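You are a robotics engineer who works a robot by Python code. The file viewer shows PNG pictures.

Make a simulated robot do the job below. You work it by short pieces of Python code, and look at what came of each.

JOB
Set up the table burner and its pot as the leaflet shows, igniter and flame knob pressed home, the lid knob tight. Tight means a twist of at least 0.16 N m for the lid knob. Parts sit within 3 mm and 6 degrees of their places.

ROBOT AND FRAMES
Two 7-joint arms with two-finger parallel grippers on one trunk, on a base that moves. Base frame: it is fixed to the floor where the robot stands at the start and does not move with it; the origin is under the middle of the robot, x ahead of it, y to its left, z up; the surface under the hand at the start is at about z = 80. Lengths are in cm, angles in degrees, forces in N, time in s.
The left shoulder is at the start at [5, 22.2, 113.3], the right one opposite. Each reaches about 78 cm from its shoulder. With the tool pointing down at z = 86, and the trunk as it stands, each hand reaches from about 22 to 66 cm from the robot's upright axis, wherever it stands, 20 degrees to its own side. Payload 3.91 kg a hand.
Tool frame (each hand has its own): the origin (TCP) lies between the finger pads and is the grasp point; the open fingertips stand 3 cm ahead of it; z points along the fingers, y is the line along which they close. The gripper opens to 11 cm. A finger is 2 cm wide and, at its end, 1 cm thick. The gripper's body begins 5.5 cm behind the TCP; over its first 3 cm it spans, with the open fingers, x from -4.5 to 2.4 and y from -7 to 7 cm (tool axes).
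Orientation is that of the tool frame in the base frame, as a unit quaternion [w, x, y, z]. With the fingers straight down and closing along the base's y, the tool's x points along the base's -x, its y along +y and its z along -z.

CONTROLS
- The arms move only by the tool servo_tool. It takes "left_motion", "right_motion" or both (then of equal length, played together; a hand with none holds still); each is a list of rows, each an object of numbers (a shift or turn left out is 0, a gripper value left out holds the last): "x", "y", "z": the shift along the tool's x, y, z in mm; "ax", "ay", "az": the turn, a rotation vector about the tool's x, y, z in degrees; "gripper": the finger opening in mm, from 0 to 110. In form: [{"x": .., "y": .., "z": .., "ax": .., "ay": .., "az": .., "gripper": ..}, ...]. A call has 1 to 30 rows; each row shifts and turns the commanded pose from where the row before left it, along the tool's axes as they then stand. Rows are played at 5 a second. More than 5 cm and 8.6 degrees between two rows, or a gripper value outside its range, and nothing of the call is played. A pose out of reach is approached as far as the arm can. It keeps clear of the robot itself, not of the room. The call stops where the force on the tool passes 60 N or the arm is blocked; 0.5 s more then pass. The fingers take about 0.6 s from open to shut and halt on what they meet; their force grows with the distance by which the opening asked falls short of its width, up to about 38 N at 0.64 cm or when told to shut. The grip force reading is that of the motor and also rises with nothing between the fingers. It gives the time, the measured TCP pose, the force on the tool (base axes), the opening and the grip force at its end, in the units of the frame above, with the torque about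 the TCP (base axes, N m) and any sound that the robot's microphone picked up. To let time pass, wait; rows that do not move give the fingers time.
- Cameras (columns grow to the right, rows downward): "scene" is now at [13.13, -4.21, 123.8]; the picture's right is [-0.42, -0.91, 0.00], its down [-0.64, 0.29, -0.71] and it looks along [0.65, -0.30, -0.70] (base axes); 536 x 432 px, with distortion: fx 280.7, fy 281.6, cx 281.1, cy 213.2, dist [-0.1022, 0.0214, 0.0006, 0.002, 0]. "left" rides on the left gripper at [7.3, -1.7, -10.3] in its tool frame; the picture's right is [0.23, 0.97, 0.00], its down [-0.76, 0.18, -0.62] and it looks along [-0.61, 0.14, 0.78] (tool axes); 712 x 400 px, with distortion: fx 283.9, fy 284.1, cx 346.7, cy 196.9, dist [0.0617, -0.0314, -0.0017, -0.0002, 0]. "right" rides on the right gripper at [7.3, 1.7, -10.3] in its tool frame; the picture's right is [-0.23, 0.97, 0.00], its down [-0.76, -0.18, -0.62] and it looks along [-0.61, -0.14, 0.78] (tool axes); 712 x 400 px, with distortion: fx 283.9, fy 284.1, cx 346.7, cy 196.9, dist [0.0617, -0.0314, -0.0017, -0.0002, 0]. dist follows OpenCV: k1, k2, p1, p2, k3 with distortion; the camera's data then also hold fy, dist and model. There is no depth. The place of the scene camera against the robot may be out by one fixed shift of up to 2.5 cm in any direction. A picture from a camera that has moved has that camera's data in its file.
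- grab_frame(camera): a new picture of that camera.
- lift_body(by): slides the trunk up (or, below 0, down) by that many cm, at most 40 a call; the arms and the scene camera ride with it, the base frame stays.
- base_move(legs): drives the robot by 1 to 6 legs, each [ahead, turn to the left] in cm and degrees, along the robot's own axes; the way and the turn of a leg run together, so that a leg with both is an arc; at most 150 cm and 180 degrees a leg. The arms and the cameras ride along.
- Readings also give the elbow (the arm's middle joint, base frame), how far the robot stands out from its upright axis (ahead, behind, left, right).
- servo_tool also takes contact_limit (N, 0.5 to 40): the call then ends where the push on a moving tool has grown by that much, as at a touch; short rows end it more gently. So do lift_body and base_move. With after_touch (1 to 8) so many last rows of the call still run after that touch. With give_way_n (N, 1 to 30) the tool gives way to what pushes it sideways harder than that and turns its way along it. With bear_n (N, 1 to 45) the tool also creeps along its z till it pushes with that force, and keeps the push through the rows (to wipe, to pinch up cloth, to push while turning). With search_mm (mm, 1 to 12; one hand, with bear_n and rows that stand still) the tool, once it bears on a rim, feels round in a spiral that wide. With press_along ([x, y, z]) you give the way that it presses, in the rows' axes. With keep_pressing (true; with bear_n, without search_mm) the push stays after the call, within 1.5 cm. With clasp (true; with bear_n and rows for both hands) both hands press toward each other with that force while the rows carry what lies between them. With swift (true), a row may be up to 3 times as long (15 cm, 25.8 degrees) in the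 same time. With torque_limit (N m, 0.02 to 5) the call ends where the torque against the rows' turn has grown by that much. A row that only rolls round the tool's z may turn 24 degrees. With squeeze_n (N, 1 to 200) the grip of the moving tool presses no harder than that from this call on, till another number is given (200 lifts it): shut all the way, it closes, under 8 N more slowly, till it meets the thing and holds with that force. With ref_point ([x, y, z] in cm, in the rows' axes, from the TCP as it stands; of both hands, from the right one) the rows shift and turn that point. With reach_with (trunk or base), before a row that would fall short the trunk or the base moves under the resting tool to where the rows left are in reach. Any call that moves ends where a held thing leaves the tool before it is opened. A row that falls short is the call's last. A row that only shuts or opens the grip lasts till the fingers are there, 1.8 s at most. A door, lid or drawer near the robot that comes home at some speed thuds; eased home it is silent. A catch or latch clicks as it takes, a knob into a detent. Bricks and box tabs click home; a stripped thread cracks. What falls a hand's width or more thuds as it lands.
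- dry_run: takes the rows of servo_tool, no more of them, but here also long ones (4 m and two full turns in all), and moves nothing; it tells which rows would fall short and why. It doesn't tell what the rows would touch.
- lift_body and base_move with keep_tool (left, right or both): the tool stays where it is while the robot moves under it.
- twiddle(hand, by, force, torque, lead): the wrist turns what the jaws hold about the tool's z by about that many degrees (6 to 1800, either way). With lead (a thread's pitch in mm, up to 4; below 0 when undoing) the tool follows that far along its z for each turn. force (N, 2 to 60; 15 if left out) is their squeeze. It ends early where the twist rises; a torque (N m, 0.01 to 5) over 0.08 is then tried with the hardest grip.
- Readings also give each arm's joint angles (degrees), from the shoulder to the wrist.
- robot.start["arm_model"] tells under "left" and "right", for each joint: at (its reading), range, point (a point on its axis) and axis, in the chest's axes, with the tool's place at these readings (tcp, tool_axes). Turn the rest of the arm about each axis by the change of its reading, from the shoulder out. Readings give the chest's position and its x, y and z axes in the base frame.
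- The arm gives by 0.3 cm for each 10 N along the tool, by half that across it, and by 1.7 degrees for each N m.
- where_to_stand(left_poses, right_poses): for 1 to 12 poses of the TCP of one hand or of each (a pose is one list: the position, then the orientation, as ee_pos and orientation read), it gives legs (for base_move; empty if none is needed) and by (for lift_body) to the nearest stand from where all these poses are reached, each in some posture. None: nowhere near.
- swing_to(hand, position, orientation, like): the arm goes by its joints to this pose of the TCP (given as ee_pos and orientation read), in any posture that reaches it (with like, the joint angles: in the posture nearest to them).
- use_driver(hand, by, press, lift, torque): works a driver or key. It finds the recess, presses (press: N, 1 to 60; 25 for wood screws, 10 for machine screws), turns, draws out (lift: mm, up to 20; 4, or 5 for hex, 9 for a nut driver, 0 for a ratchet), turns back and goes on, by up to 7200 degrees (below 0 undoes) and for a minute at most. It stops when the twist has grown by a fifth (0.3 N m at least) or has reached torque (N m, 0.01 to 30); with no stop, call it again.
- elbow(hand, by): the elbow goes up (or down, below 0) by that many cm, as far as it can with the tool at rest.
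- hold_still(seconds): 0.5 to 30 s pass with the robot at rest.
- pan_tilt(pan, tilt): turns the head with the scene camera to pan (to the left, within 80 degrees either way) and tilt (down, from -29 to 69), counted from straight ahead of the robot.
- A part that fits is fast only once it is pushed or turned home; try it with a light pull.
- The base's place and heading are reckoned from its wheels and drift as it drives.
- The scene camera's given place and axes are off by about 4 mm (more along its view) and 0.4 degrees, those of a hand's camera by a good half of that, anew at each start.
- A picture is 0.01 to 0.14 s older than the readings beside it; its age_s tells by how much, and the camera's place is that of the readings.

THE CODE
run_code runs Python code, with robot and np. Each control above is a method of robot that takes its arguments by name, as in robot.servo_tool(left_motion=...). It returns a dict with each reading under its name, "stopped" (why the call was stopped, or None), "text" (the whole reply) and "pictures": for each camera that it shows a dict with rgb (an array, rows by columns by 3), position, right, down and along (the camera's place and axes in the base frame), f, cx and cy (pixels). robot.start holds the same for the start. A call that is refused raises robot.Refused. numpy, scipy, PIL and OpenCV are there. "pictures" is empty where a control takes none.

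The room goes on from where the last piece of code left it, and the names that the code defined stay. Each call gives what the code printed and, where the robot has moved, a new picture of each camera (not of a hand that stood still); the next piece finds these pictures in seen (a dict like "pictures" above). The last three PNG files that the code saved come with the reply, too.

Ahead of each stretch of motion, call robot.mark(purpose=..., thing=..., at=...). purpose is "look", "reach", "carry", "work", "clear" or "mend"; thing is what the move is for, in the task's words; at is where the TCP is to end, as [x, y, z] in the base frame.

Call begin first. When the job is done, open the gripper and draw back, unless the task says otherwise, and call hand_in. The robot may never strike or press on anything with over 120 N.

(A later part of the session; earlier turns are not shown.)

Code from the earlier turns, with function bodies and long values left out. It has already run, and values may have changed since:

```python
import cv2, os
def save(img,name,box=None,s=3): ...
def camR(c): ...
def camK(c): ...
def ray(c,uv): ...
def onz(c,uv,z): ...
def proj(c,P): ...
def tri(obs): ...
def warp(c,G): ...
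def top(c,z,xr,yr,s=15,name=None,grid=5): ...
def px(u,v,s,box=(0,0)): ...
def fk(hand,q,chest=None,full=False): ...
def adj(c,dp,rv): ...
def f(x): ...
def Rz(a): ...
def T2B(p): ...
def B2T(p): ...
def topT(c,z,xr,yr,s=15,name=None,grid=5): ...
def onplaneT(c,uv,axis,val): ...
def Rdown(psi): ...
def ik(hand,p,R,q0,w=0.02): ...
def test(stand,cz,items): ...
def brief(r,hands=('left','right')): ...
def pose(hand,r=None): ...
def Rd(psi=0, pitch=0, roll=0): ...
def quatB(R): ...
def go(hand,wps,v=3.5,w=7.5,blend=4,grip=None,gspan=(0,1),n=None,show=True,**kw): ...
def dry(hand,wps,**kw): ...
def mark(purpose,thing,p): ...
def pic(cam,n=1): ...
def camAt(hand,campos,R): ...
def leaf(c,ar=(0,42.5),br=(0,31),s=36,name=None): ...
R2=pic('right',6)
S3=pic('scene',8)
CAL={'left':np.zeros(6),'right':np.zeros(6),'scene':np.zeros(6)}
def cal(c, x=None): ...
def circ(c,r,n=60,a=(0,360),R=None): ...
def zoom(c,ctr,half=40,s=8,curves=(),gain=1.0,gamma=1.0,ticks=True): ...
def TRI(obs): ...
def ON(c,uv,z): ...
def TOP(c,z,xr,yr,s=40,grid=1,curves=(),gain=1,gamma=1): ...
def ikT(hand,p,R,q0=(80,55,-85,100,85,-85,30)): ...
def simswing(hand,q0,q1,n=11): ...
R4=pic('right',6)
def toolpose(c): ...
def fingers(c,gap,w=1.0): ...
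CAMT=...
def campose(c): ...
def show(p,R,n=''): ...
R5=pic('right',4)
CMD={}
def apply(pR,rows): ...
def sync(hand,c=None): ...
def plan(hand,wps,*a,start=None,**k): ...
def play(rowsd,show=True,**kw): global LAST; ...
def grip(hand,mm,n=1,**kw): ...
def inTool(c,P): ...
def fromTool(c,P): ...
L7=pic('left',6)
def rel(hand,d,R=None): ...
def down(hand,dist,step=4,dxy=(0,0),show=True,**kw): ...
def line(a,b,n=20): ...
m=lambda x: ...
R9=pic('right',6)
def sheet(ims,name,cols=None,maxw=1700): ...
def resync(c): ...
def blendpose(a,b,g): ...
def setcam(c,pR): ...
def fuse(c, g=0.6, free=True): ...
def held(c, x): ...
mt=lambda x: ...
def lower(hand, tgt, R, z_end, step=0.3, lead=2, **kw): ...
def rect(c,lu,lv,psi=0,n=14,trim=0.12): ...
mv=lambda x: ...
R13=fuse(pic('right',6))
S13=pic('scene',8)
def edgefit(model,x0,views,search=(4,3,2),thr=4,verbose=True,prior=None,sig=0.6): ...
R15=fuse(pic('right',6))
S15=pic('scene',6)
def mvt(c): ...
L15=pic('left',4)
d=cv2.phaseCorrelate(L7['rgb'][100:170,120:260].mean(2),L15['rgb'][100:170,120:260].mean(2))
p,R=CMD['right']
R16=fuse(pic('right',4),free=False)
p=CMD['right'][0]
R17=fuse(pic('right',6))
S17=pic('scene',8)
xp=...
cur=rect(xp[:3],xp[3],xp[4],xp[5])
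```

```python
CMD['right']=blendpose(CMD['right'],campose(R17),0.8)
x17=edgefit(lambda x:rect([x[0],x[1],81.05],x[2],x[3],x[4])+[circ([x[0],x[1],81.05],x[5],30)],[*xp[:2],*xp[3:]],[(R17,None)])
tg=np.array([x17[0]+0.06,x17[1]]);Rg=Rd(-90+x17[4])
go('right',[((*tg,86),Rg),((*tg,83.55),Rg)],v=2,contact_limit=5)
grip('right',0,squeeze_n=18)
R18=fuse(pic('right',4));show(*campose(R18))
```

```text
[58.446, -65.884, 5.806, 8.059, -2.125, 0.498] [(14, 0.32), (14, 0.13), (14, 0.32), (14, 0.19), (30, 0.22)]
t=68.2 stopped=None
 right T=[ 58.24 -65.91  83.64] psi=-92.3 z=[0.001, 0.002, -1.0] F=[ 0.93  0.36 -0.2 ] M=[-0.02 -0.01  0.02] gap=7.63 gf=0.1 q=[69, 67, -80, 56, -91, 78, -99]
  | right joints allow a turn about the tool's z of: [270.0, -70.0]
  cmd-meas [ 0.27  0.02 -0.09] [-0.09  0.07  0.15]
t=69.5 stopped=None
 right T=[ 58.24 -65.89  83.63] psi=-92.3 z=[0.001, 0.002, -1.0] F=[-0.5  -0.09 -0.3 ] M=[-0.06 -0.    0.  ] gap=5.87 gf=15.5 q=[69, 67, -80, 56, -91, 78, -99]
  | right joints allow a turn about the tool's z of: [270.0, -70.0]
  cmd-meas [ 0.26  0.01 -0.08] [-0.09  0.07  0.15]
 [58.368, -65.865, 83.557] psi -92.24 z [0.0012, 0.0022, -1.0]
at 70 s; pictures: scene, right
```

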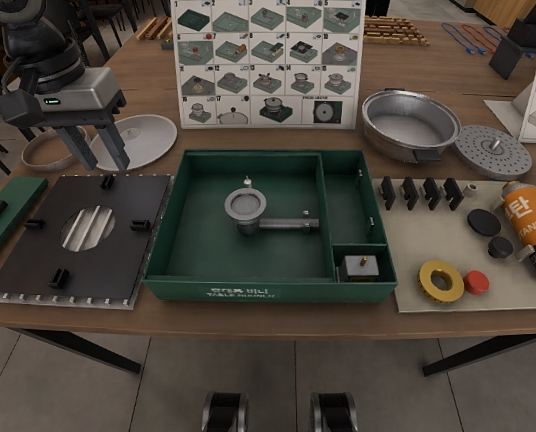

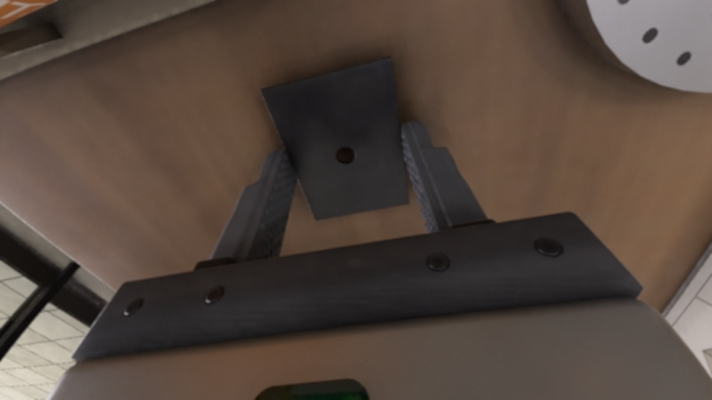

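```python
mark('carry','valve cover plate',(44.1,-20.7,90))
p=CMD['right'][0]
go('right',[((p[0],p[1],95.5),None),((44.1,-20.7,95.5),Rd(-89.8)),((44.1,-20.7,93.2),Rd(-89.8))],blend=4,v=4)
R19=fuse(pic('right',6));S19=pic('scene',6);show(*campose(R19))
def mpt(c): return lambda x:[fromTool(c,k) for k in rect(x[:3],8.06,5.83,x[3])+[circ(x[:3],0.49,30)]]
xt=edgefit(mpt(R19),[0,-0.1,2.55,0],[(R19,None)],prior=[1,1,0.2,2]);print(fromTool(R19,xt[:3]))
sheet([zoom(R19,(345,110),(140,110),3,mpt(R19)(xt),gamma=.7),TOP(R19,86.95,(38,50),(-26,-12),s=55,gamma=.7),zoom(S19,(365,255),(60,47),7,mpt(R19)(xt),gamma=.7),TOP(S17,88.55,(38,50),(-26,-12),s=55,gamma=.7)],'a.png',2)
print('spindle R16',ON(R16,(344.3,199),88.6))
```

```text
t=73.5 stopped=None
 right T=[ 44.19 -20.76  93.54] psi=-90.0 z=[0.004, -0.001, -1.0] F=[ 0.2  -0.24 -0.1 ] M=[-0.02 -0.02 -0.01] gap=5.87 gf=15.4 q=[83, 40, -84, 130, -93, 95, 0]
  | right joints allow a turn about the tool's z of: [170.0, -170.0]
  cmd-meas [-0.09  0.06 -0.34] [0.03 0.25 0.25]
 [44.253, -20.761, 93.392] psi -90.00 z [0.0027, 0.0001, -1.0]
[0.01, -0.088, 2.586, -0.164] [(14, 0.09), (14, 0.48), (10, 0.46), (12, 0.24), (27, 0.34)]
[ 44.17 -20.75  90.81]
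spindle R16 [ 44.13 -20.76  88.6 ]
at 73 s; pictures: scene, right, a.png
```

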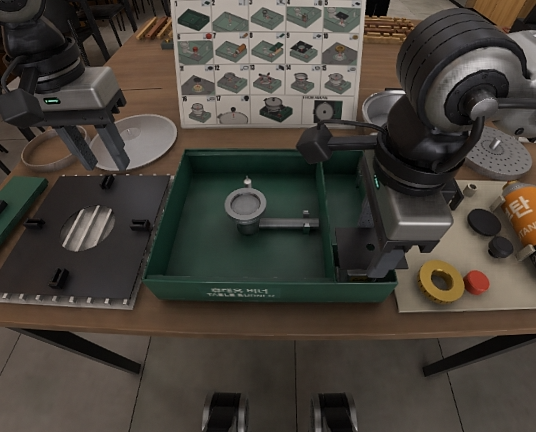

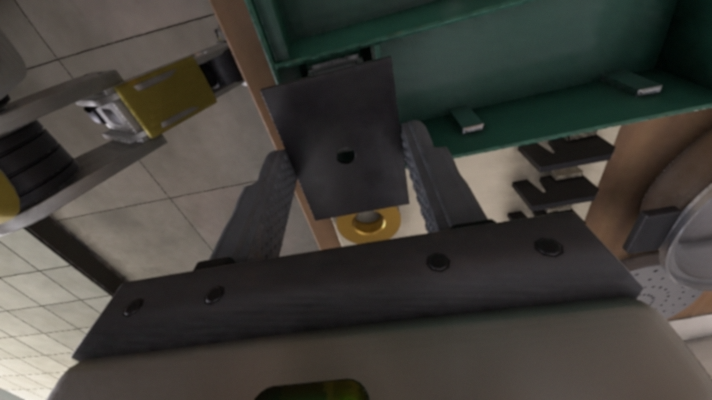

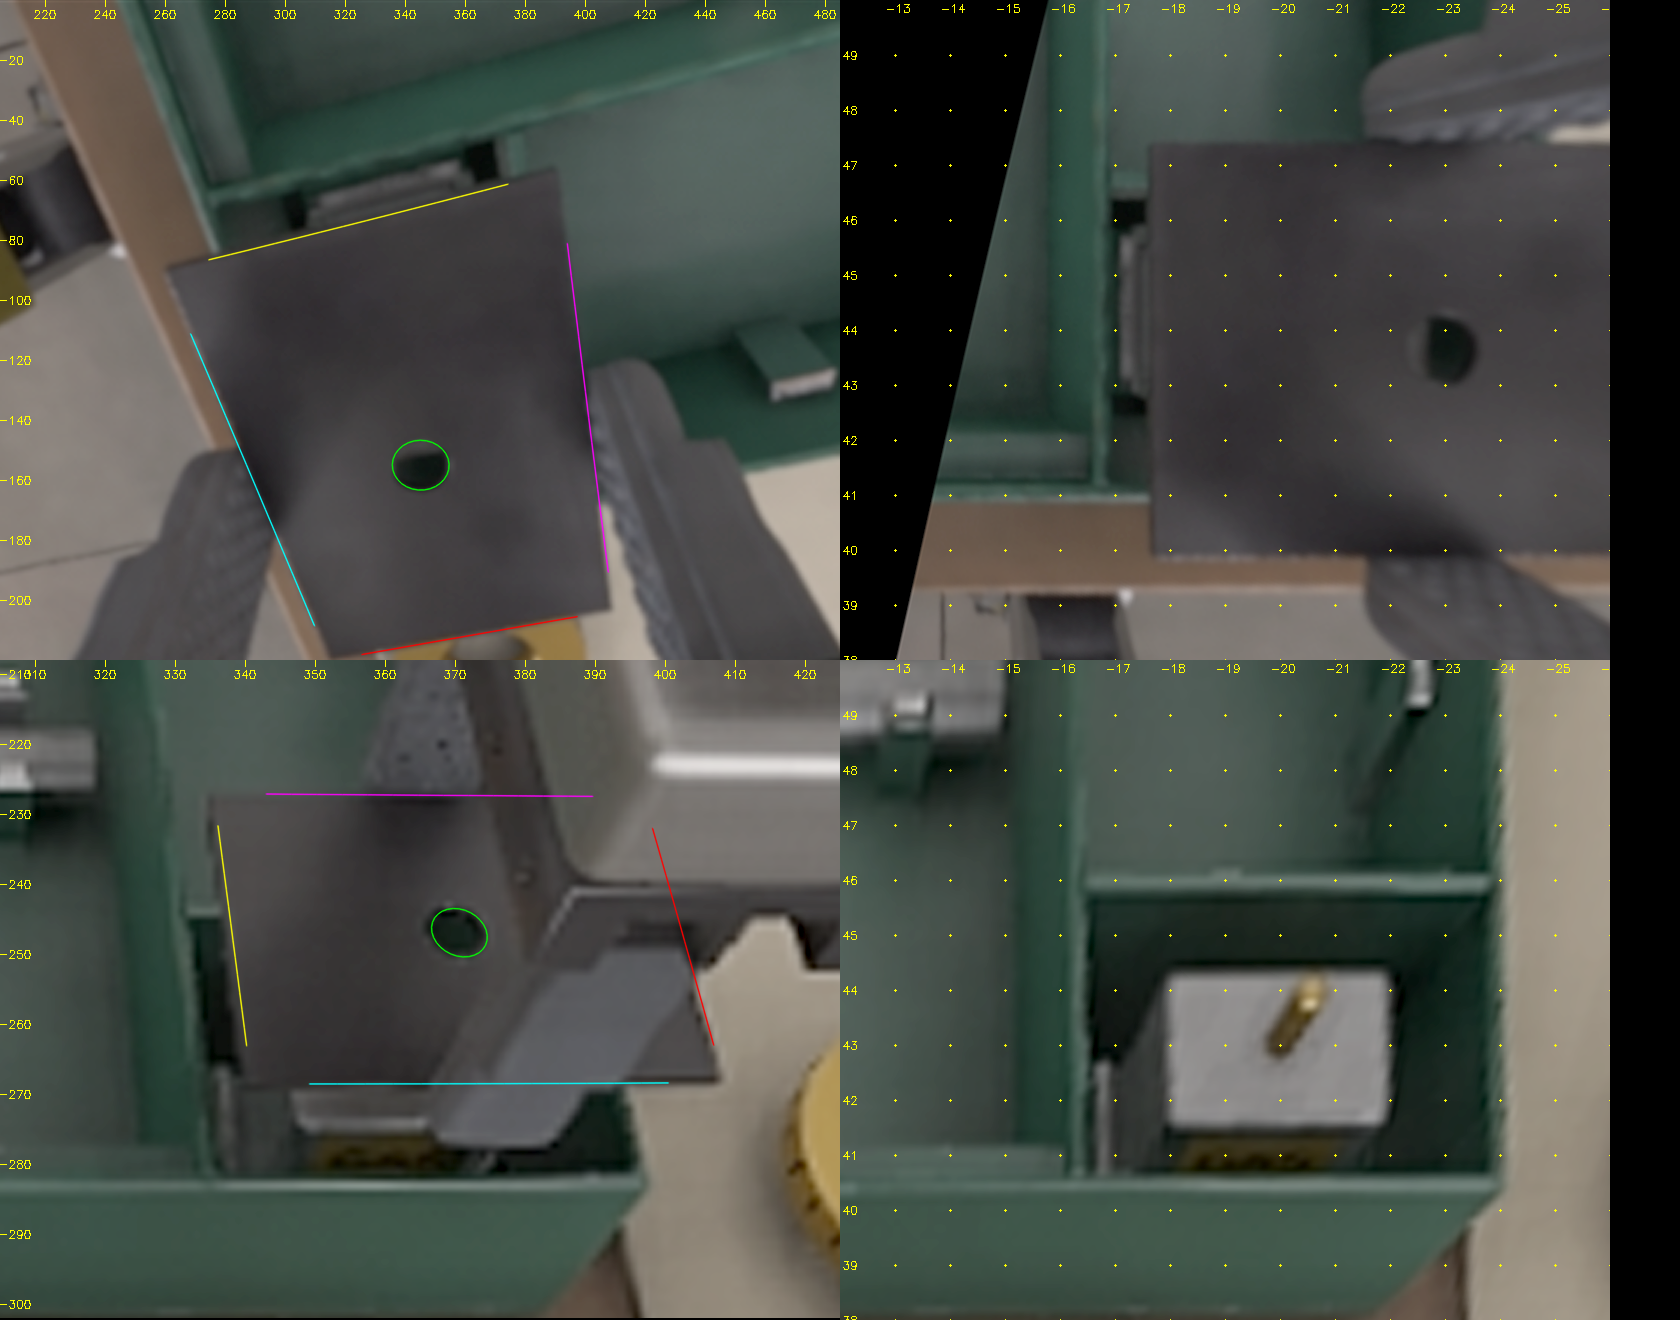

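```python
p,R=CMD['right'];show(p,R)
lower('right',(p[0]-0.17,p[1]+0.02),Rd(-89.8),89.2,step=0.3,contact_limit=4)
R20=fuse(pic('right',4),free=False);S20=pic('scene',6);show(*campose(R20))
xt2=edgefit(mpt(R20),xt,[(R20,None)],prior=[1,1,0.2,2]);print(fromTool(R20,xt2[:3]))
sheet([zoom(R20,(345,130),(105,90),4,gamma=.7),zoom(S20,(365,265),(52,45),8,gamma=.7)],'a.png',2)
```

```text
[44.214, -20.746, 93.344] psi -89.95 z [0.002, 0.0001, -1.0]
t=76.3 stopped=stopped in row 12 (right hand): the force on the tool changed by as much as was asked; the commanded pose now lies on the row's line, as far along as the tool got
 right T=[ 44.07 -20.79  90.36] psi=-89.9 z=[0.002, 0.003, -1.0] F=[ 0.39  2.3  -1.7 ] M=[ 0.11 -0.03  0.01] gap=5.87 gf=15.8 q=[80, 40, -88, 130, -99, 91, 0]
  | right joints allow a turn about the tool's z of: [180.0, -170.0]
  | stopped in row 12 (right hand): the force on the tool changed by as much as was asked; the commanded pose now lies on the row's line, as far along as the tool got
  cmd-meas [0. 0. 0.] [0. 0. 0.]
 [44.157, -20.712, 90.369] psi -89.92 z [0.0044, 0.0031, -1.0]
[0.056, -0.07, 2.521, -0.516] [(14, 0.09), (13, 0.39), (14, 0.22), (14, 0.32), (26, 0.38)]
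[ 44.1  -20.65  87.85]
at 76 s; pictures: scene, right, a.png
```

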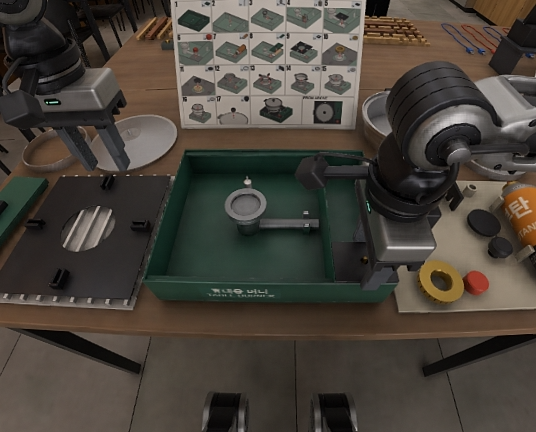

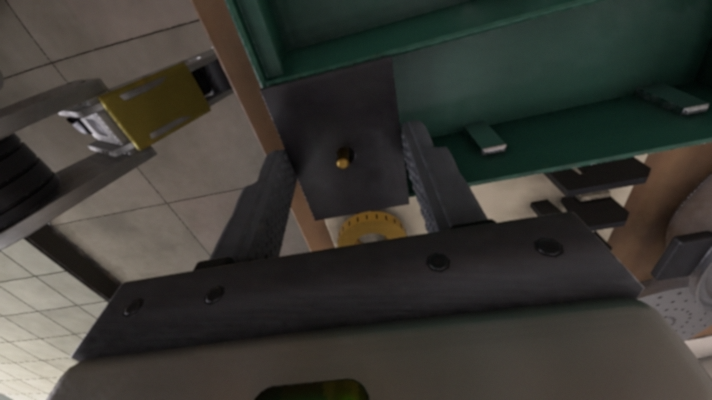

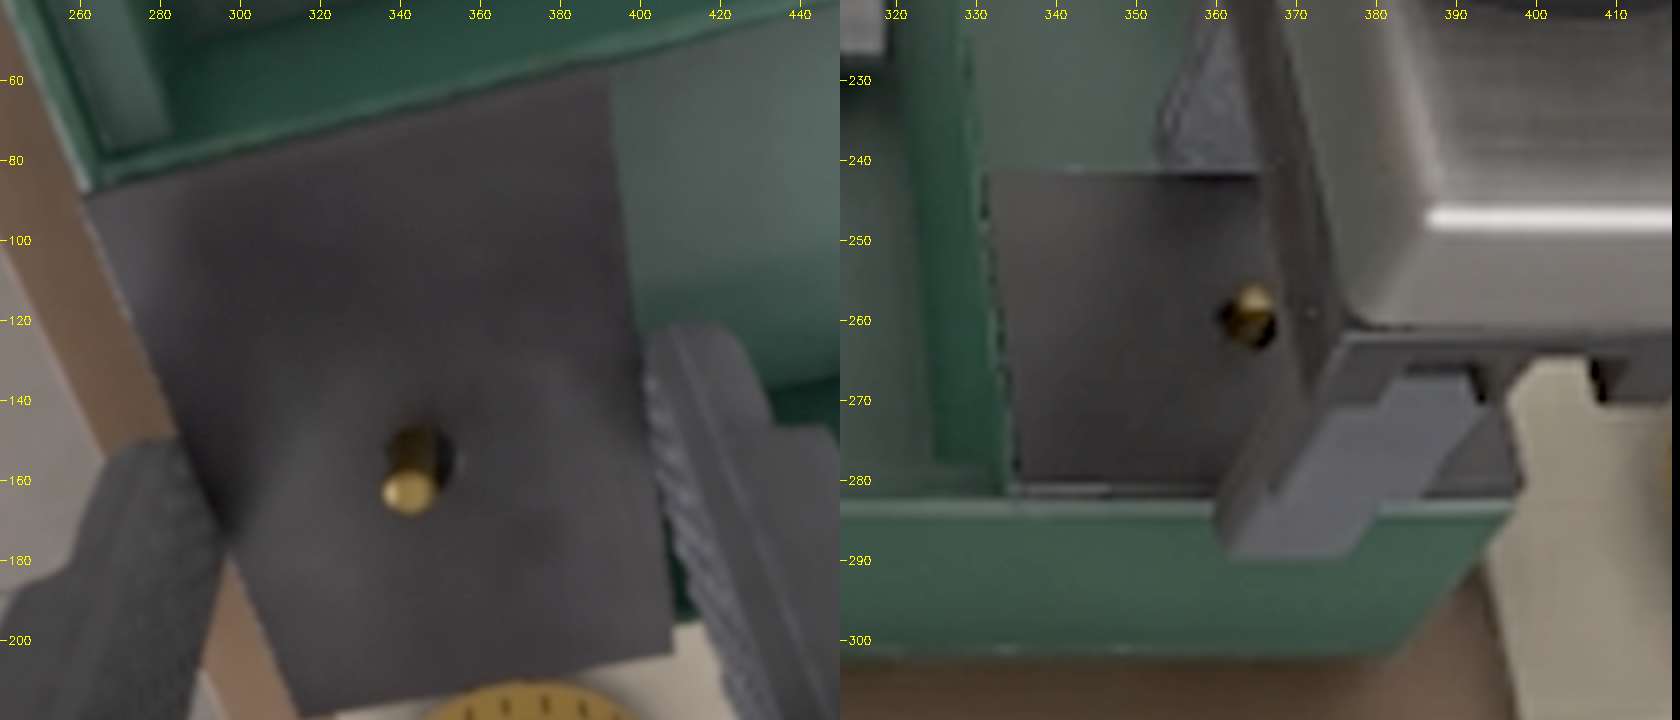

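```python
p,R=CMD['right']
lower('right',(p[0]-0.07,p[1]+0.12),None,89.3,step=0.15,lead=1,contact_limit=6)
R20=fuse(pic('right',4),free=False);S20=pic('scene',6);show(*campose(R20))
xt2=edgefit(mpt(R20),xt,[(R20,None)],prior=[1,1,0.2,2]);print(fromTool(R20,xt2[:3]))
sheet([zoom(R20,(345,130),(105,90),3,gamma=.7),zoom(S20,(365,265),(52,45),6,gamma=.7)],'a.png',2)
```

```text
t=78.0 stopped=stopped in row 6 (right hand): the force on the tool changed by as much as was asked; the commanded pose now lies on the row's line, as far along as the tool got
 right T=[ 43.95 -20.7   90.22] psi=-89.6 z=[0.0, 0.0, -1.0] F=[ 0.1  -0.82  0.1 ] M=[-0.01 -0.03  0.03] gap=5.87 gf=16.3 q=[80, 40, -88, 130, -99, 91, 0]
  | right joints allow a turn about the tool's z of: [180.0, -170.0]
  | stopped in row 6 (right hand): the force on the tool changed by as much as was asked; the commanded pose now lies on the row's line, as far along as the tool got
  cmd-meas [0. 0. 0.] [0. 0. 0.]
 [43.985, -20.655, 90.215] psi -89.69 z [0.0002, 0.0006, -1.0]
[0.013, -0.071, 2.577, -0.25] [(13, 0.14), (13, 0.3), (14, 0.07), (14, 0.59), (28, 0.61)]
[ 43.91 -20.64  87.64]
at 78 s; pictures: scene, a.png
```

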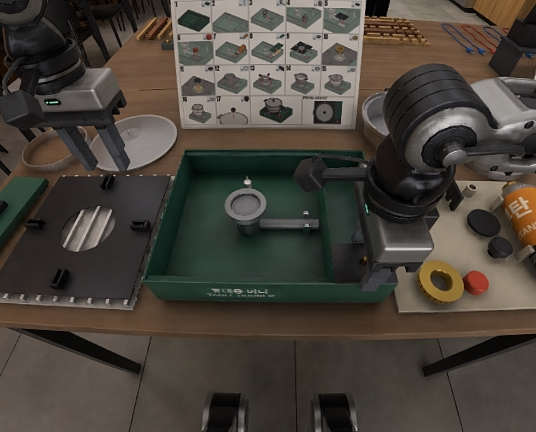

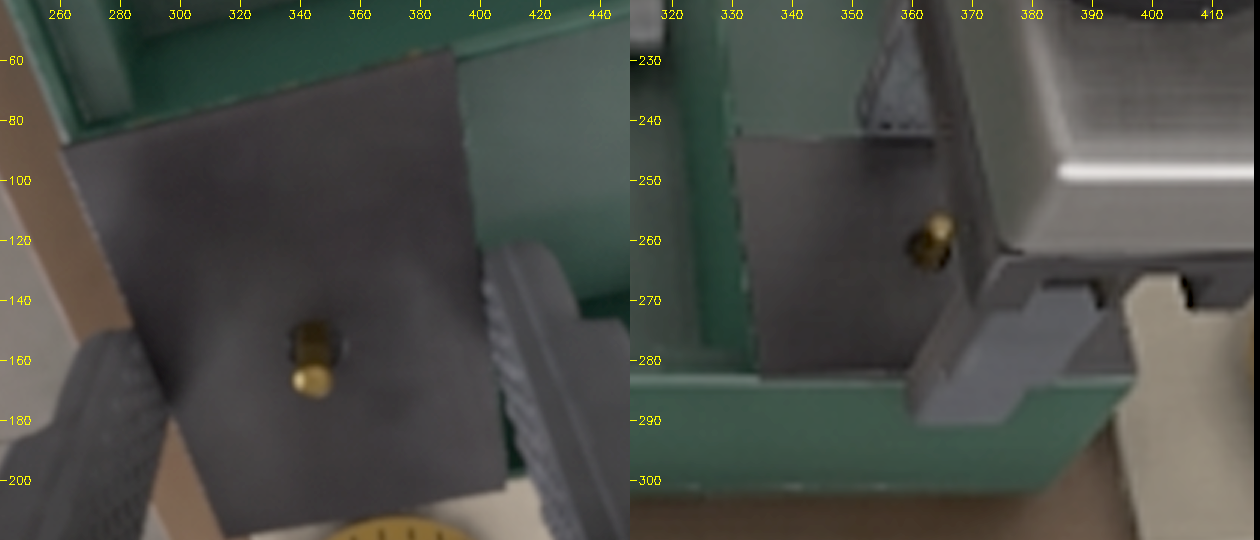

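```python
k0=TRI([(R13,(438.5,85)),(S3,(477.5,281.5))]);print(k0)
mk=lambda x:[circ(x[:3],x[3],40)]
xk=edgefit(lambda x:[circ(x[:3],x[3],30,(-80,80)),circ(x[:3],x[3],30,(-170,-10))],[*k0[0],1.6],[(R13,[0]),(R2,[0]),(S3,[1]),(R15,[0])])
CMD['right']=campose(R20)
mark('clear','valve cover plate',(44,-20.7,93))
play({'right':[{'z':-1,'gripper':70},{'x':0}]},show=False)
mark('reach','flame knob',(xk[0],xk[1],83.6))
p=CMD['right'][0]
go('right',[((p[0],p[1],95),Rd(-90)),((xk[0],xk[1],95),Rd(-90)),((xk[0],xk[1],88),Rd(-90))],blend=4,v=3.5,grip=48,gspan=(0.35,1))
R21=fuse(pic('right',6),0.8);show(*campose(R21));S21=pic('scene',8)
sheet([zoom(R21,(345,115),(52,45),8,mk(xk)),zoom(S21,(365,265),(52,45),8,gamma=.7)],'a.png',2)
```

```text
(array([ 43.44, -40.01,  82.15]), [[0.2, 1.1], [0.1, 0.5]])
[43.629, -39.994, 82.201, 1.645] [(30, 0.14), (30, 0.22), (30, 0.89), (30, 0.19)]
t=81.4 stopped=None
 right T=[ 43.64 -40.04  88.02] psi=-89.7 z=[-0.002, -0.003, -1.0] F=[-0.36 -0.46  0.5 ] M=[-0.01 -0.    0.01] gap=4.77 gf=0.0 q=[71, 82, -84, 132, -101, 82, -38]
  | right joints allow a turn about the tool's z of: [210.0, -130.0]
  cmd-meas [-0.01  0.05 -0.02] [ 0.19 -0.13 -0.27]
 [43.661, -40.034, 88.02] psi -89.78 z [-0.0015, -0.0035, -1.0]
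at 81 s; pictures: scene, right, a.png
```

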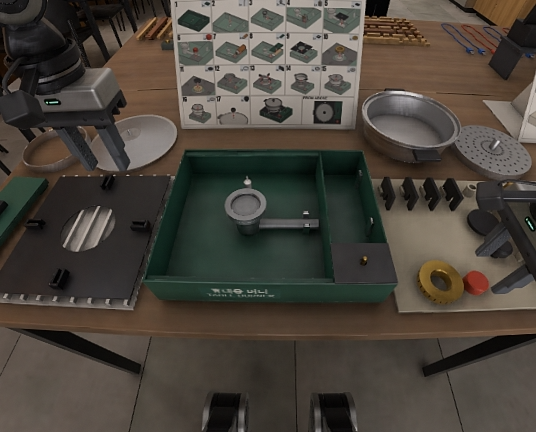

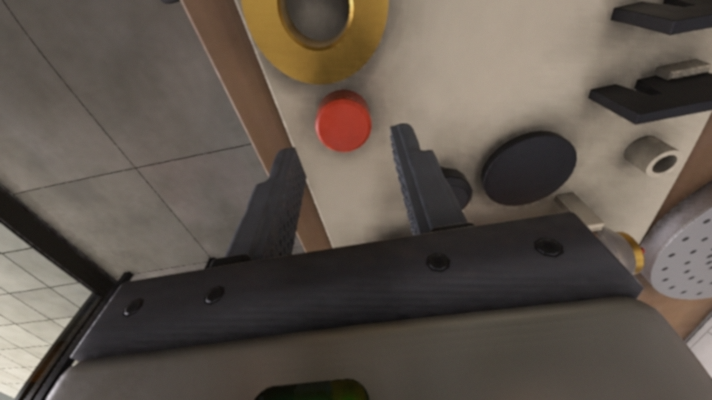

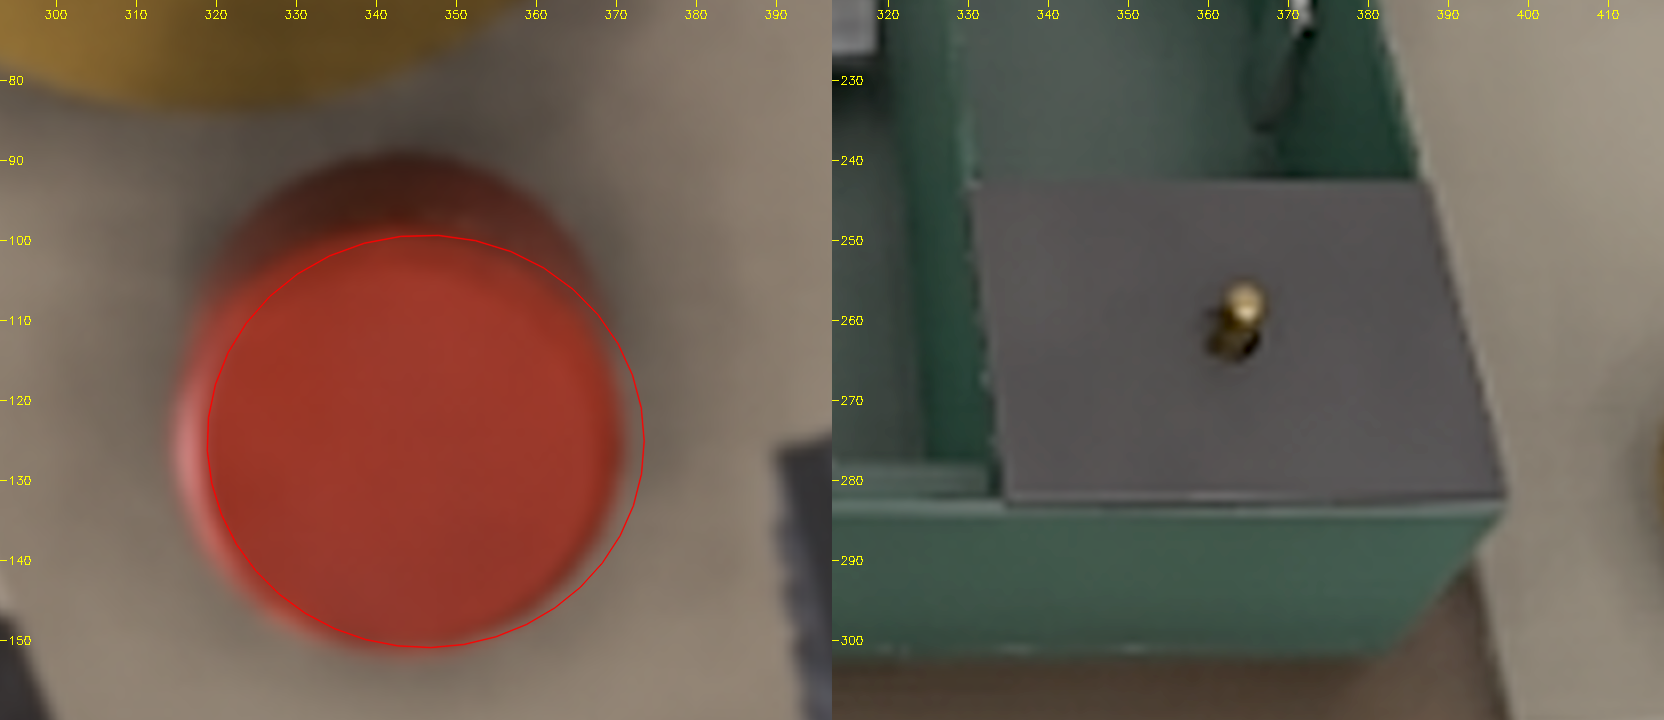

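```python
CAL['right'][:3]=CAMT['right'][1]@np.array([0.08,0.09,0])
mk2=lambda x:[circ([x[0],x[1],82.1],x[2],40,(170,370)),circ([x[0],x[1],80.3],x[2],20,(40,140))]
x2=edgefit(mk2,[43.5,-39.95,1.68],[(R21,None)])
go('right',[((x2[0],x2[1],86),Rd(-90)),((x2[0],x2[1],83.65),Rd(-90))],v=2,contact_limit=5,show=False)
grip('right',0,squeeze_n=35)
R22=fuse(pic('right',4));show(*campose(R22))
mark('carry','flame knob',(44,-20.7,91))
p=CMD['right'][0]
go('right',[((p[0],p[1],95),None),((44.0,-20.7,95),Rd(-90)),((44.0,-20.7,93.2),Rd(-90))],blend=4,v=3.5)
R23=fuse(pic('right',6),0.8);S23=pic('scene',8);show(*campose(R23))
def mkt(c): return lambda x:[fromTool(c,circ([x[0],x[1],1.5],x[2],40,(100,260))),fromTool(c,circ([x[0],x[1],3.3],x[2],20,(-50,50)))]
xt=edgefit(mkt(R23),[0,0,1.68],[(R23,None)]);print(fromTool(R23,[xt[0],xt[1],3.4]))
sheet([zoom(R23,(345,125),(84,72),5,mkt(R23)(xt),gamma=.8),zoom(S23,(365,255),(52,45),8,mkt(R23)(xt),gamma=.7)],'a.png',2)
```

```text
[43.536, -39.944, 1.663] [(40, 0.11), (20, 0.23)]
t=84.1 stopped=None
 right T=[ 43.59 -39.74  83.61] psi=-90.1 z=[-0.002, 0.001, -1.0] F=[-0.63  0.51 -0.9 ] M=[-0.02  0.    0.  ] gap=3.30 gf=37.9 q=[65, 80, -88, 130, -108, 76, -37]
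  | right joints allow a turn about the tool's z of: [210.0, -130.0]
  cmd-meas [-0.06 -0.2   0.04] [-0.06 -0.09  0.14]
 [43.611, -39.767, 83.628] psi -90.09 z [-0.0009, 0.0013, -1.0]
t=86.6 stopped=None
 right T=[ 43.87 -20.65  93.22] psi=-90.3 z=[-0.002, 0.001, -1.0] F=[-0.06 -0.13  0.  ] M=[0.01 0.01 0.03] gap=3.30 gf=37.8 q=[83, 40, -85, 131, -93, 94, 1]
  | right joints allow a turn about the tool's z of: [170.0, -170.0]
  cmd-meas [ 0.13 -0.05 -0.02] [-0.07 -0.09  0.3 ]
 [43.93, -20.644, 93.24] psi -90.19 z [-0.0015, 0.002, -1.0]
[-0.085, -0.015, 1.667] [(40, 0.41), (20, 0.19)]
[ 43.91 -20.72  89.84]
at 87 s; pictures: scene, right, a.png
```

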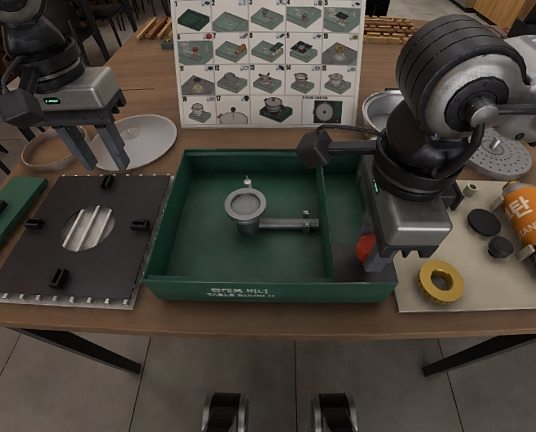

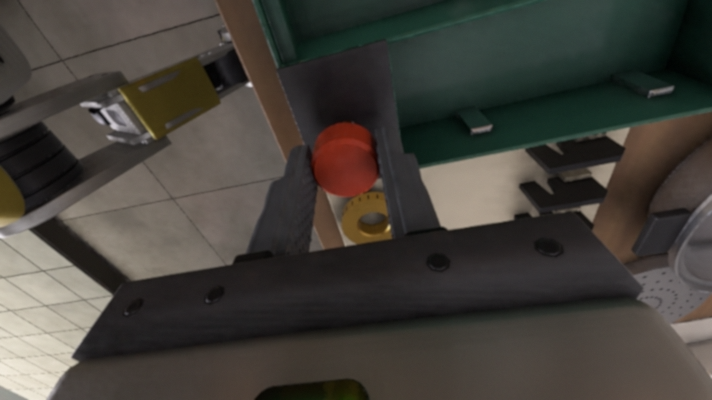

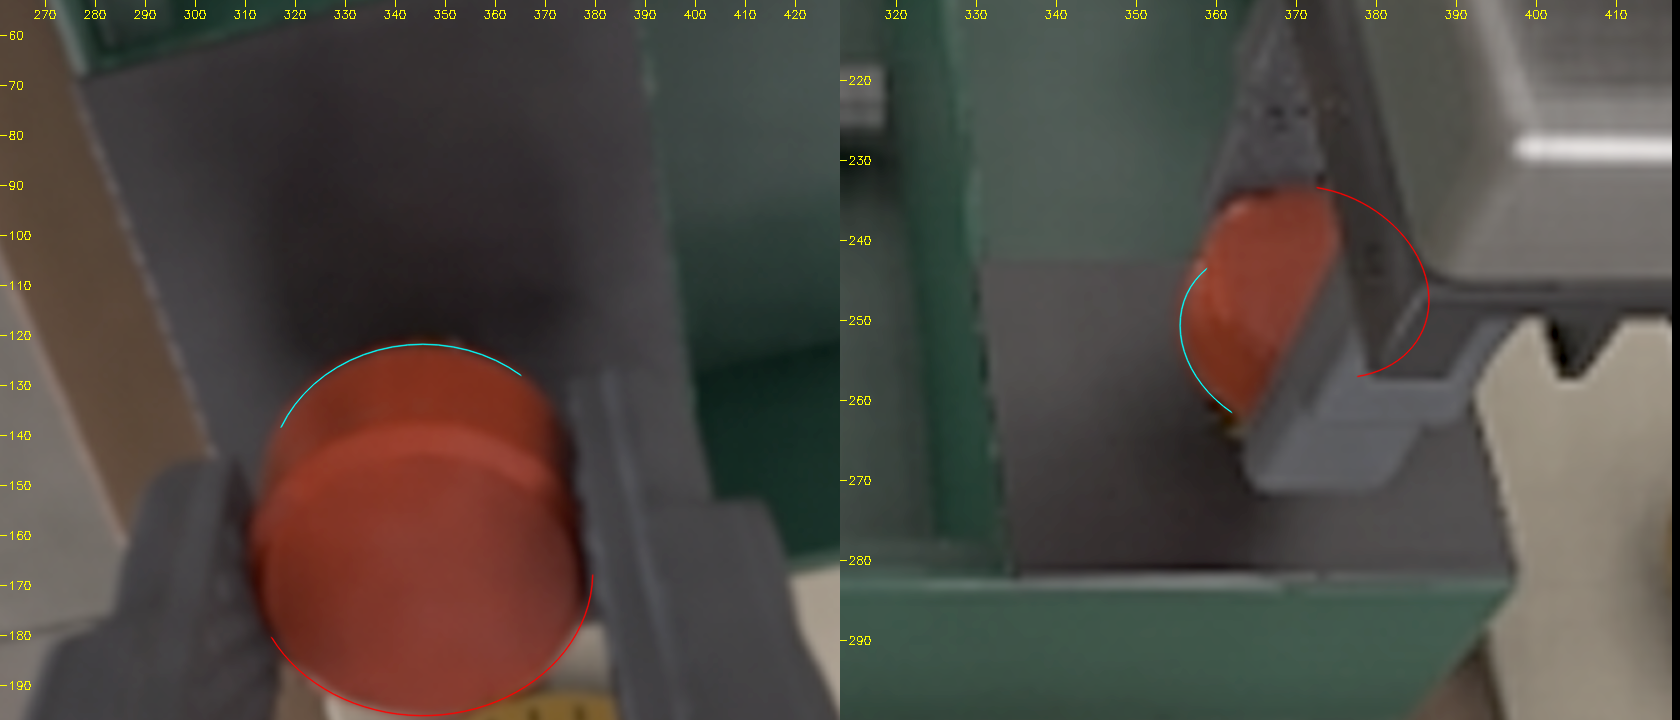

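```python
print(ON(R20,(343.8,166.7),88.65),TRI([(R20,(343.8,166.7)),(R16,(344.3,199)),(S21,(364.7,257.7))]))
for z in (87.25,87.45):
    xx=edgefit(lambda x:[line(a,b) for a,b in [((x[0]-2.91,x[1]+3.8,z),(x[0]-2.91,x[1],z)),((x[0]+2.91,x[1]+3.8,z),(x[0]+2.91,x[1]-1,z)),((x[0]-2.5,x[1]+4.04,z),(x[0]+2.5,x[1]+4.04,z))]],[44,-20.7],[(R23,None)])
xx=edgefit(lambda x:rect(x[:3],5.83,8.07,x[3]),[44,-20.7,87.3,0],[(R23,[0,2,3]),(S21,None)])
```

```text
[ 43.92 -20.61  88.65] (array([ 43.93, -20.59,  88.69]), [[0.2, 0.2], [1.2, -1.1], [0.4, -0.2]])
[44.042, -20.578] [(20, 0.17), (12, 1.94), (20, 0.7)]
[44.099, -20.545] [(20, 0.19), (12, 1.02), (20, 0.6)]
[44.086, -20.58, 87.336, 0.736] [(13, 0.21), (11, 1.18), (14, 0.18), (14, 0.97), (14, 0.62), (9, 0.05), (14, 0.17)]
at 87 s; pictures: none, as the robot has not moved
```

```python
p,R=CMD['right'];show(p,R)
mark('work','flame knob',(44,-20.55,90.9))
lower('right',(p[0]+0.07,p[1]+0.11),Rd(-90),90.2,step=0.2,contact_limit=7);
```

```text
[43.938, -20.65, 93.235] psi -90.17 z [-0.0014, 0.0018, -1.0]
t=89.4 stopped=stopped in row 11 (right hand): the force on the tool changed by as much as was asked; the commanded pose now lies on the row's line, as far along as the tool got
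 right T=[ 44.23 -20.72  91.62] psi=-90.1 z=[-0.002, 0.001, -1.0] F=[ 0.03 -1.17  0.1 ] M=[0.04 0.01 0.01] gap=3.30 gf=38.0 q=[81, 40, -86, 130, -96, 93, 0]
  | right joints allow a turn about the tool's z of: [170.0, -170.0]
  | stopped in row 11 (right hand): the force on the tool changed by as much as was asked; the commanded pose now lies on the row's line, as far along as the tool got
  cmd-meas [0. 0. 0.] [0. 0. 0.]
at 89 s; pictures: scene, right
```

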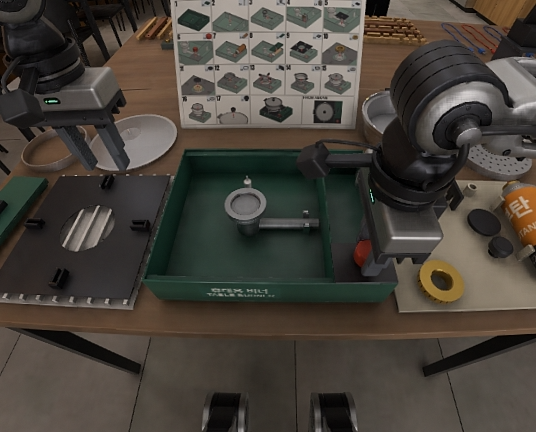

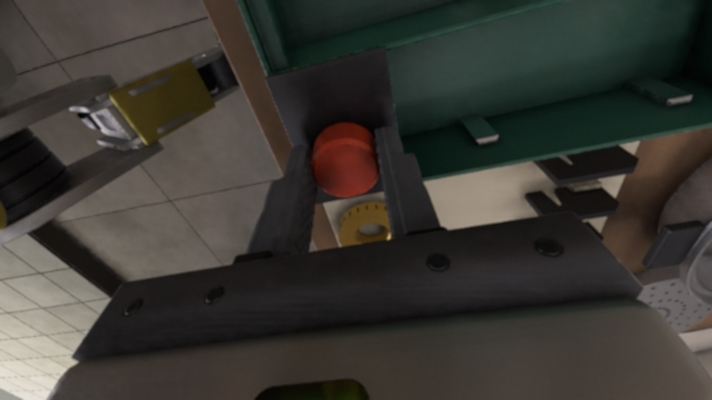

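```python
R24=pic('right',6);show(*campose(R24));fuse(R24,free=False)
xt=edgefit(mkt(R24),[0,0,1.68],[(R24,None)]);print('knob',fromTool(R24,[xt[0],xt[1],3.4]))
z=87.3
mp=lambda x:[line(a,b) for a,b in [((x[0]-2.91,x[1]+3.8,z),(x[0]-2.91,x[1],z)),((x[0]+2.91,x[1]+3.8,z),(x[0]+2.91,x[1]-1,z)),((x[0]-2.5,x[1]+4.04,z),(x[0]+2.5,x[1]+4.04,z))]]
xx=edgefit(mp,[44,-20.7],[(R24,None)])
sheet([TOP(R23,87.3,(40,48),(-26,-15),s=70,gamma=.7),TOP(R24,87.3,(40,48),(-26,-15),s=70,gamma=.7)],'a.png')
```

```text
[44.036, -20.743, 91.608] psi -89.96 z [-0.0017, 0.002, -1.0]
[-0.126, -0.044, 1.704] [(40, 0.31), (20, 0.09)]
knob [ 44.08 -20.85  88.21]
[44.051, -20.59] [(19, 0.28), (18, 0.75), (20, 0.4)]
at 89 s; pictures: a.png
```

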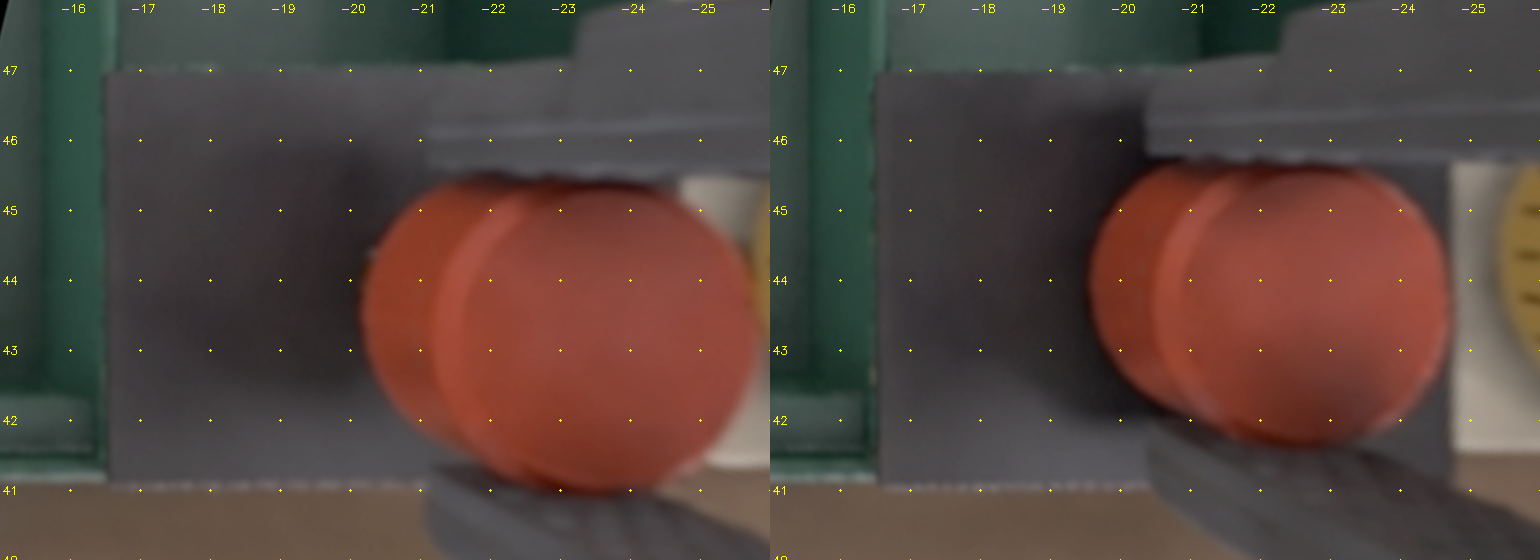

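```python
CMD['right']=campose(R24);p,R=CMD['right']
lower('right',(p[0]-0.03,p[1]+0.14),None,p[2]-1.6,step=0.16,lead=2,contact_limit=20);
```

```text
t=91.7 stopped=None
 right T=[ 43.88 -20.67  90.57] psi=-90.1 z=[-0.001, 0.003, -1.0] F=[-0.78 -2.13 15.8 ] M=[-0.06  0.1   0.01] gap=3.30 gf=38.3 q=[80, 40, -87, 130, -98, 92, 0]
  | right joints allow a turn about the tool's z of: [170.0, -170.0]
  | heard: snap
  cmd-meas [ 0.22  0.08 -0.56] [-0.07  0.07  0.09]
at 92 s; pictures: scene, right
```

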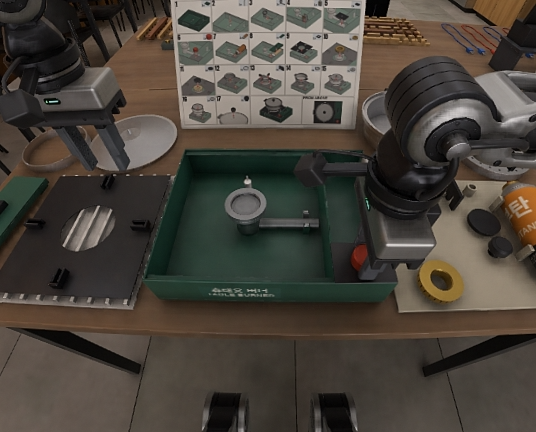

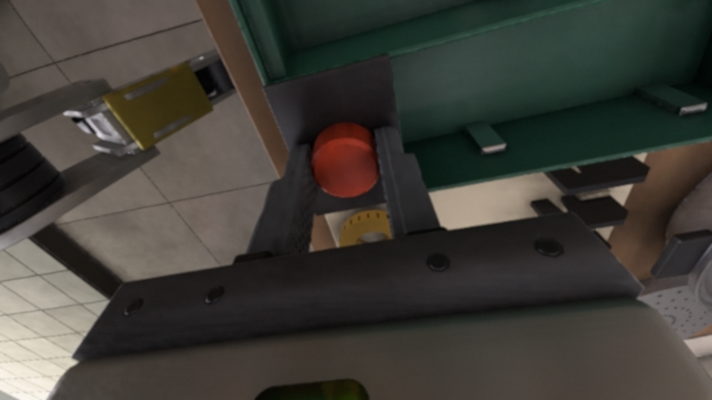

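```python
R25=fuse(pic('right',3),free=False)
play({'right':[{'z':-3},{'z':-3},{'z':-2.2}]+[{'x':0}]*6});
S25=pic('scene',4);R26=fuse(pic('right',3),free=False);show(*campose(R25));show(*campose(R26))
```

```text
t=93.6 stopped=None
 right T=[ 44.   -20.56  90.91] psi=-90.0 z=[-0.004, -0.002, -1.0] F=[-1.57 -1.47 -1.5 ] M=[-0.09 -0.    0.02] gap=3.30 gf=37.6 q=[80, 40, -87, 130, -98, 92, 0]
  | right joints allow a turn about the tool's z of: [170.0, -170.0]
  cmd-meas [ 0.1  -0.03 -0.08] [ 0.21 -0.13 -0.01]
 [43.977, -20.637, 90.622] psi -90.10 z [-0.0007, 0.0026, -1.0]
 [44.09, -20.544, 90.827] psi -90.09 z [-0.0026, -0.0012, -1.0]
at 94 s; pictures: scene
```

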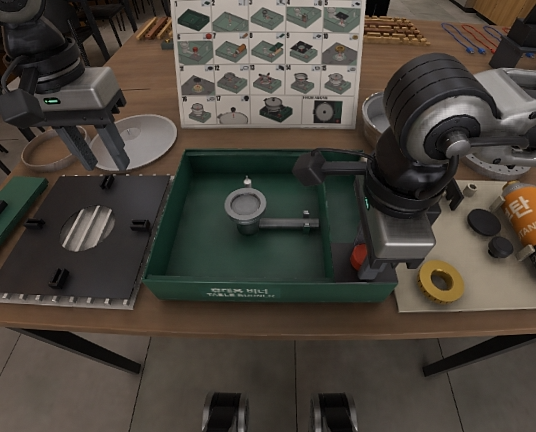

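```python
def cyl(c,a,r,yaw,arc,n=24):
    t=np.radians(np.linspace(arc[0],arc[1],n));q=np.stack([t*0+a,np.sin(t)*r,np.cos(t)*r],1);return np.array(c)+q@Rz(yaw).T
def sil(cam,c,r,yaw,a0,a1,sg,n=20):
    o=(cal(cam)['position']-np.array(c))@Rz(yaw);d=np.hypot(o[1],o[2]);t=np.arctan2(o[1],o[2])+sg*np.arccos(r/d)
    return np.array(c)+line((a0,np.sin(t)*r,np.cos(t)*r),(a1,np.sin(t)*r,np.cos(t)*r),n)@Rz(yaw).T
sheet([TOP(R2,83.6,(40,66),(-62,-48),s=32),TOP(R4,83.6,(40,66),(-62,-48),s=32),TOP(R13,83.6,(40,66),(-62,-48),s=32),TOP(R9,83.6,(40,66),(-62,-48),s=32)],'a.png',4,1800)
```

```text
at 94 s; pictures: a.png
```

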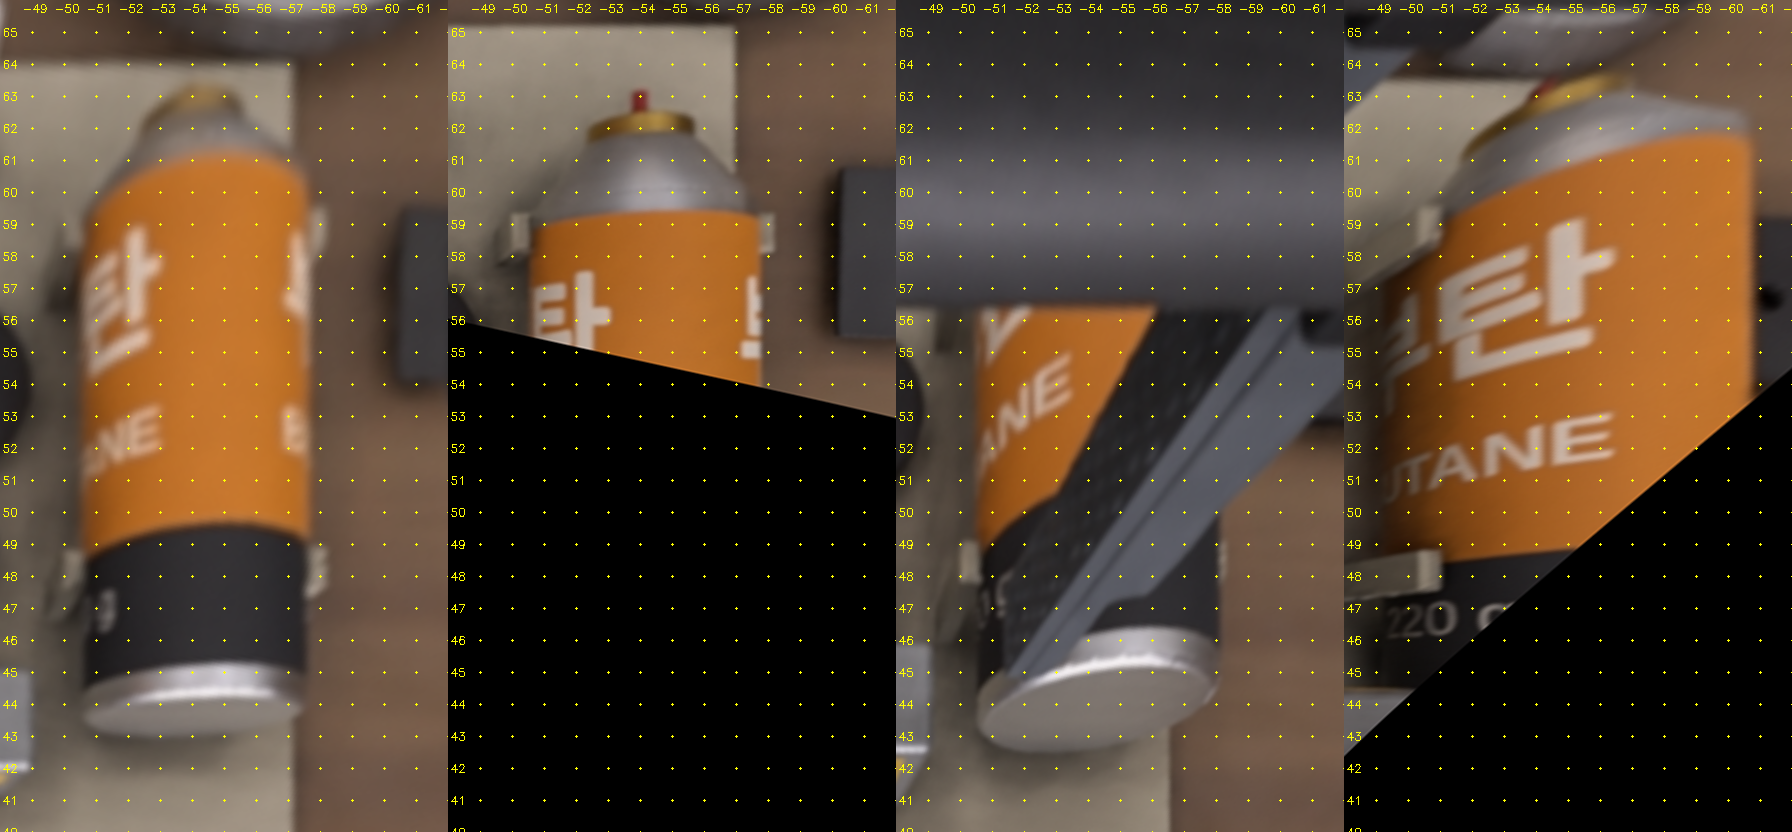

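```python
play({'right':[{'z':3.3},{'x':0}]},show=False)
mark('clear','flame knob',(44,-20.6,95))
play({'right':[{'gripper':50},{'x':0}]},show=False)
mark('reach','gas cartridge',(52.6,-54,87.7))
p=CMD['right'][0]
go('right',[((p[0],p[1],97),Rd(-90)),((52.6,-54,97),Rd(-180)),((52.6,-54,95),Rd(-180))],blend=4,v=3.5,grip=82,gspan=(0.3,1))
R27=fuse(pic('right',6),0.8);show(*campose(R27));S27=pic('scene',8)
def canm(x,cam):
    c=(x[0],x[1],x[2]);return [sil(cam,c,x[3],x[4],1.5,14.5,1),sil(cam,c,x[3],x[4],1.5,14.5,-1),cyl(c,x[5],x[3],x[4],(-50,70)),cyl(c,x[6],x[3],x[4],(-50,70)),cyl(c,x[7],x[3],x[4],(-50,70)),cyl(c,0,x[3]-.1,x[4],(90,270))]
vs=[(R2,[0,1,2,3,4,5]),(R4,[0,1,4]),(R13,[0,2,5]),(R9,[1,3,4]),(R27,[0,1,3])]
def canall(x): return [k for c,_ in vs for k in canm(x,c)]
xc=edgefit(canall,[43.7,-54,83.55,3.35,0,0.8,4.9,15.2],[(c,[6*i+k for k in idx]) for i,(c,idx) in enumerate(vs)])
sheet([zoom(R27,(345,115),(140,115),3,canm(xc,R27)),zoom(R2,(285,130),(105,86),4,canm(xc,R2)),zoom(S27,(365,255),(52,35),8,gamma=.7),zoom(R4,(255,80),(70,47),6,canm(xc,R4)+[(63.2,xc[1],xc[2])])],'a.png',2)
```

```text
t=98.8 stopped=None
 right T=[ 52.73 -53.9   95.  ] psi=-179.8 z=[0.0, -0.002, -1.0] F=[ 0.26 -0.11  0.4 ] M=[ 0.01 -0.03  0.04] gap=8.16 gf=0.1 q=[79, 81, -75, 100, -91, 94, 18]
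  | right joints allow a turn about the tool's z of: [150.0, -190.0]
  cmd-meas [-0.13 -0.1   0.  ] [ 0.11  0.02 -0.21]
 [52.725, -53.963, 95.049] psi -179.78 z [-0.0, -0.002, -1.0]
[43.58, -53.897, 83.844, 3.27, -0.046, 0.815, 4.776, 15.173] [(19, 0.23), (20, 0.56), (24, 0.13), (24, 0.1), (24, 0.17), (24, 0.19), (4, 0.56), (6, 0.38), (24, 0.17), (18, 0.5), (23, 0.38), (22, 0.13), (9, 0.25), (5, 0.13), (24, 0.18), (20, 1.13), (18, 0.47), (24, 1.28)]
at 99 s; pictures: scene, right, a.png
```

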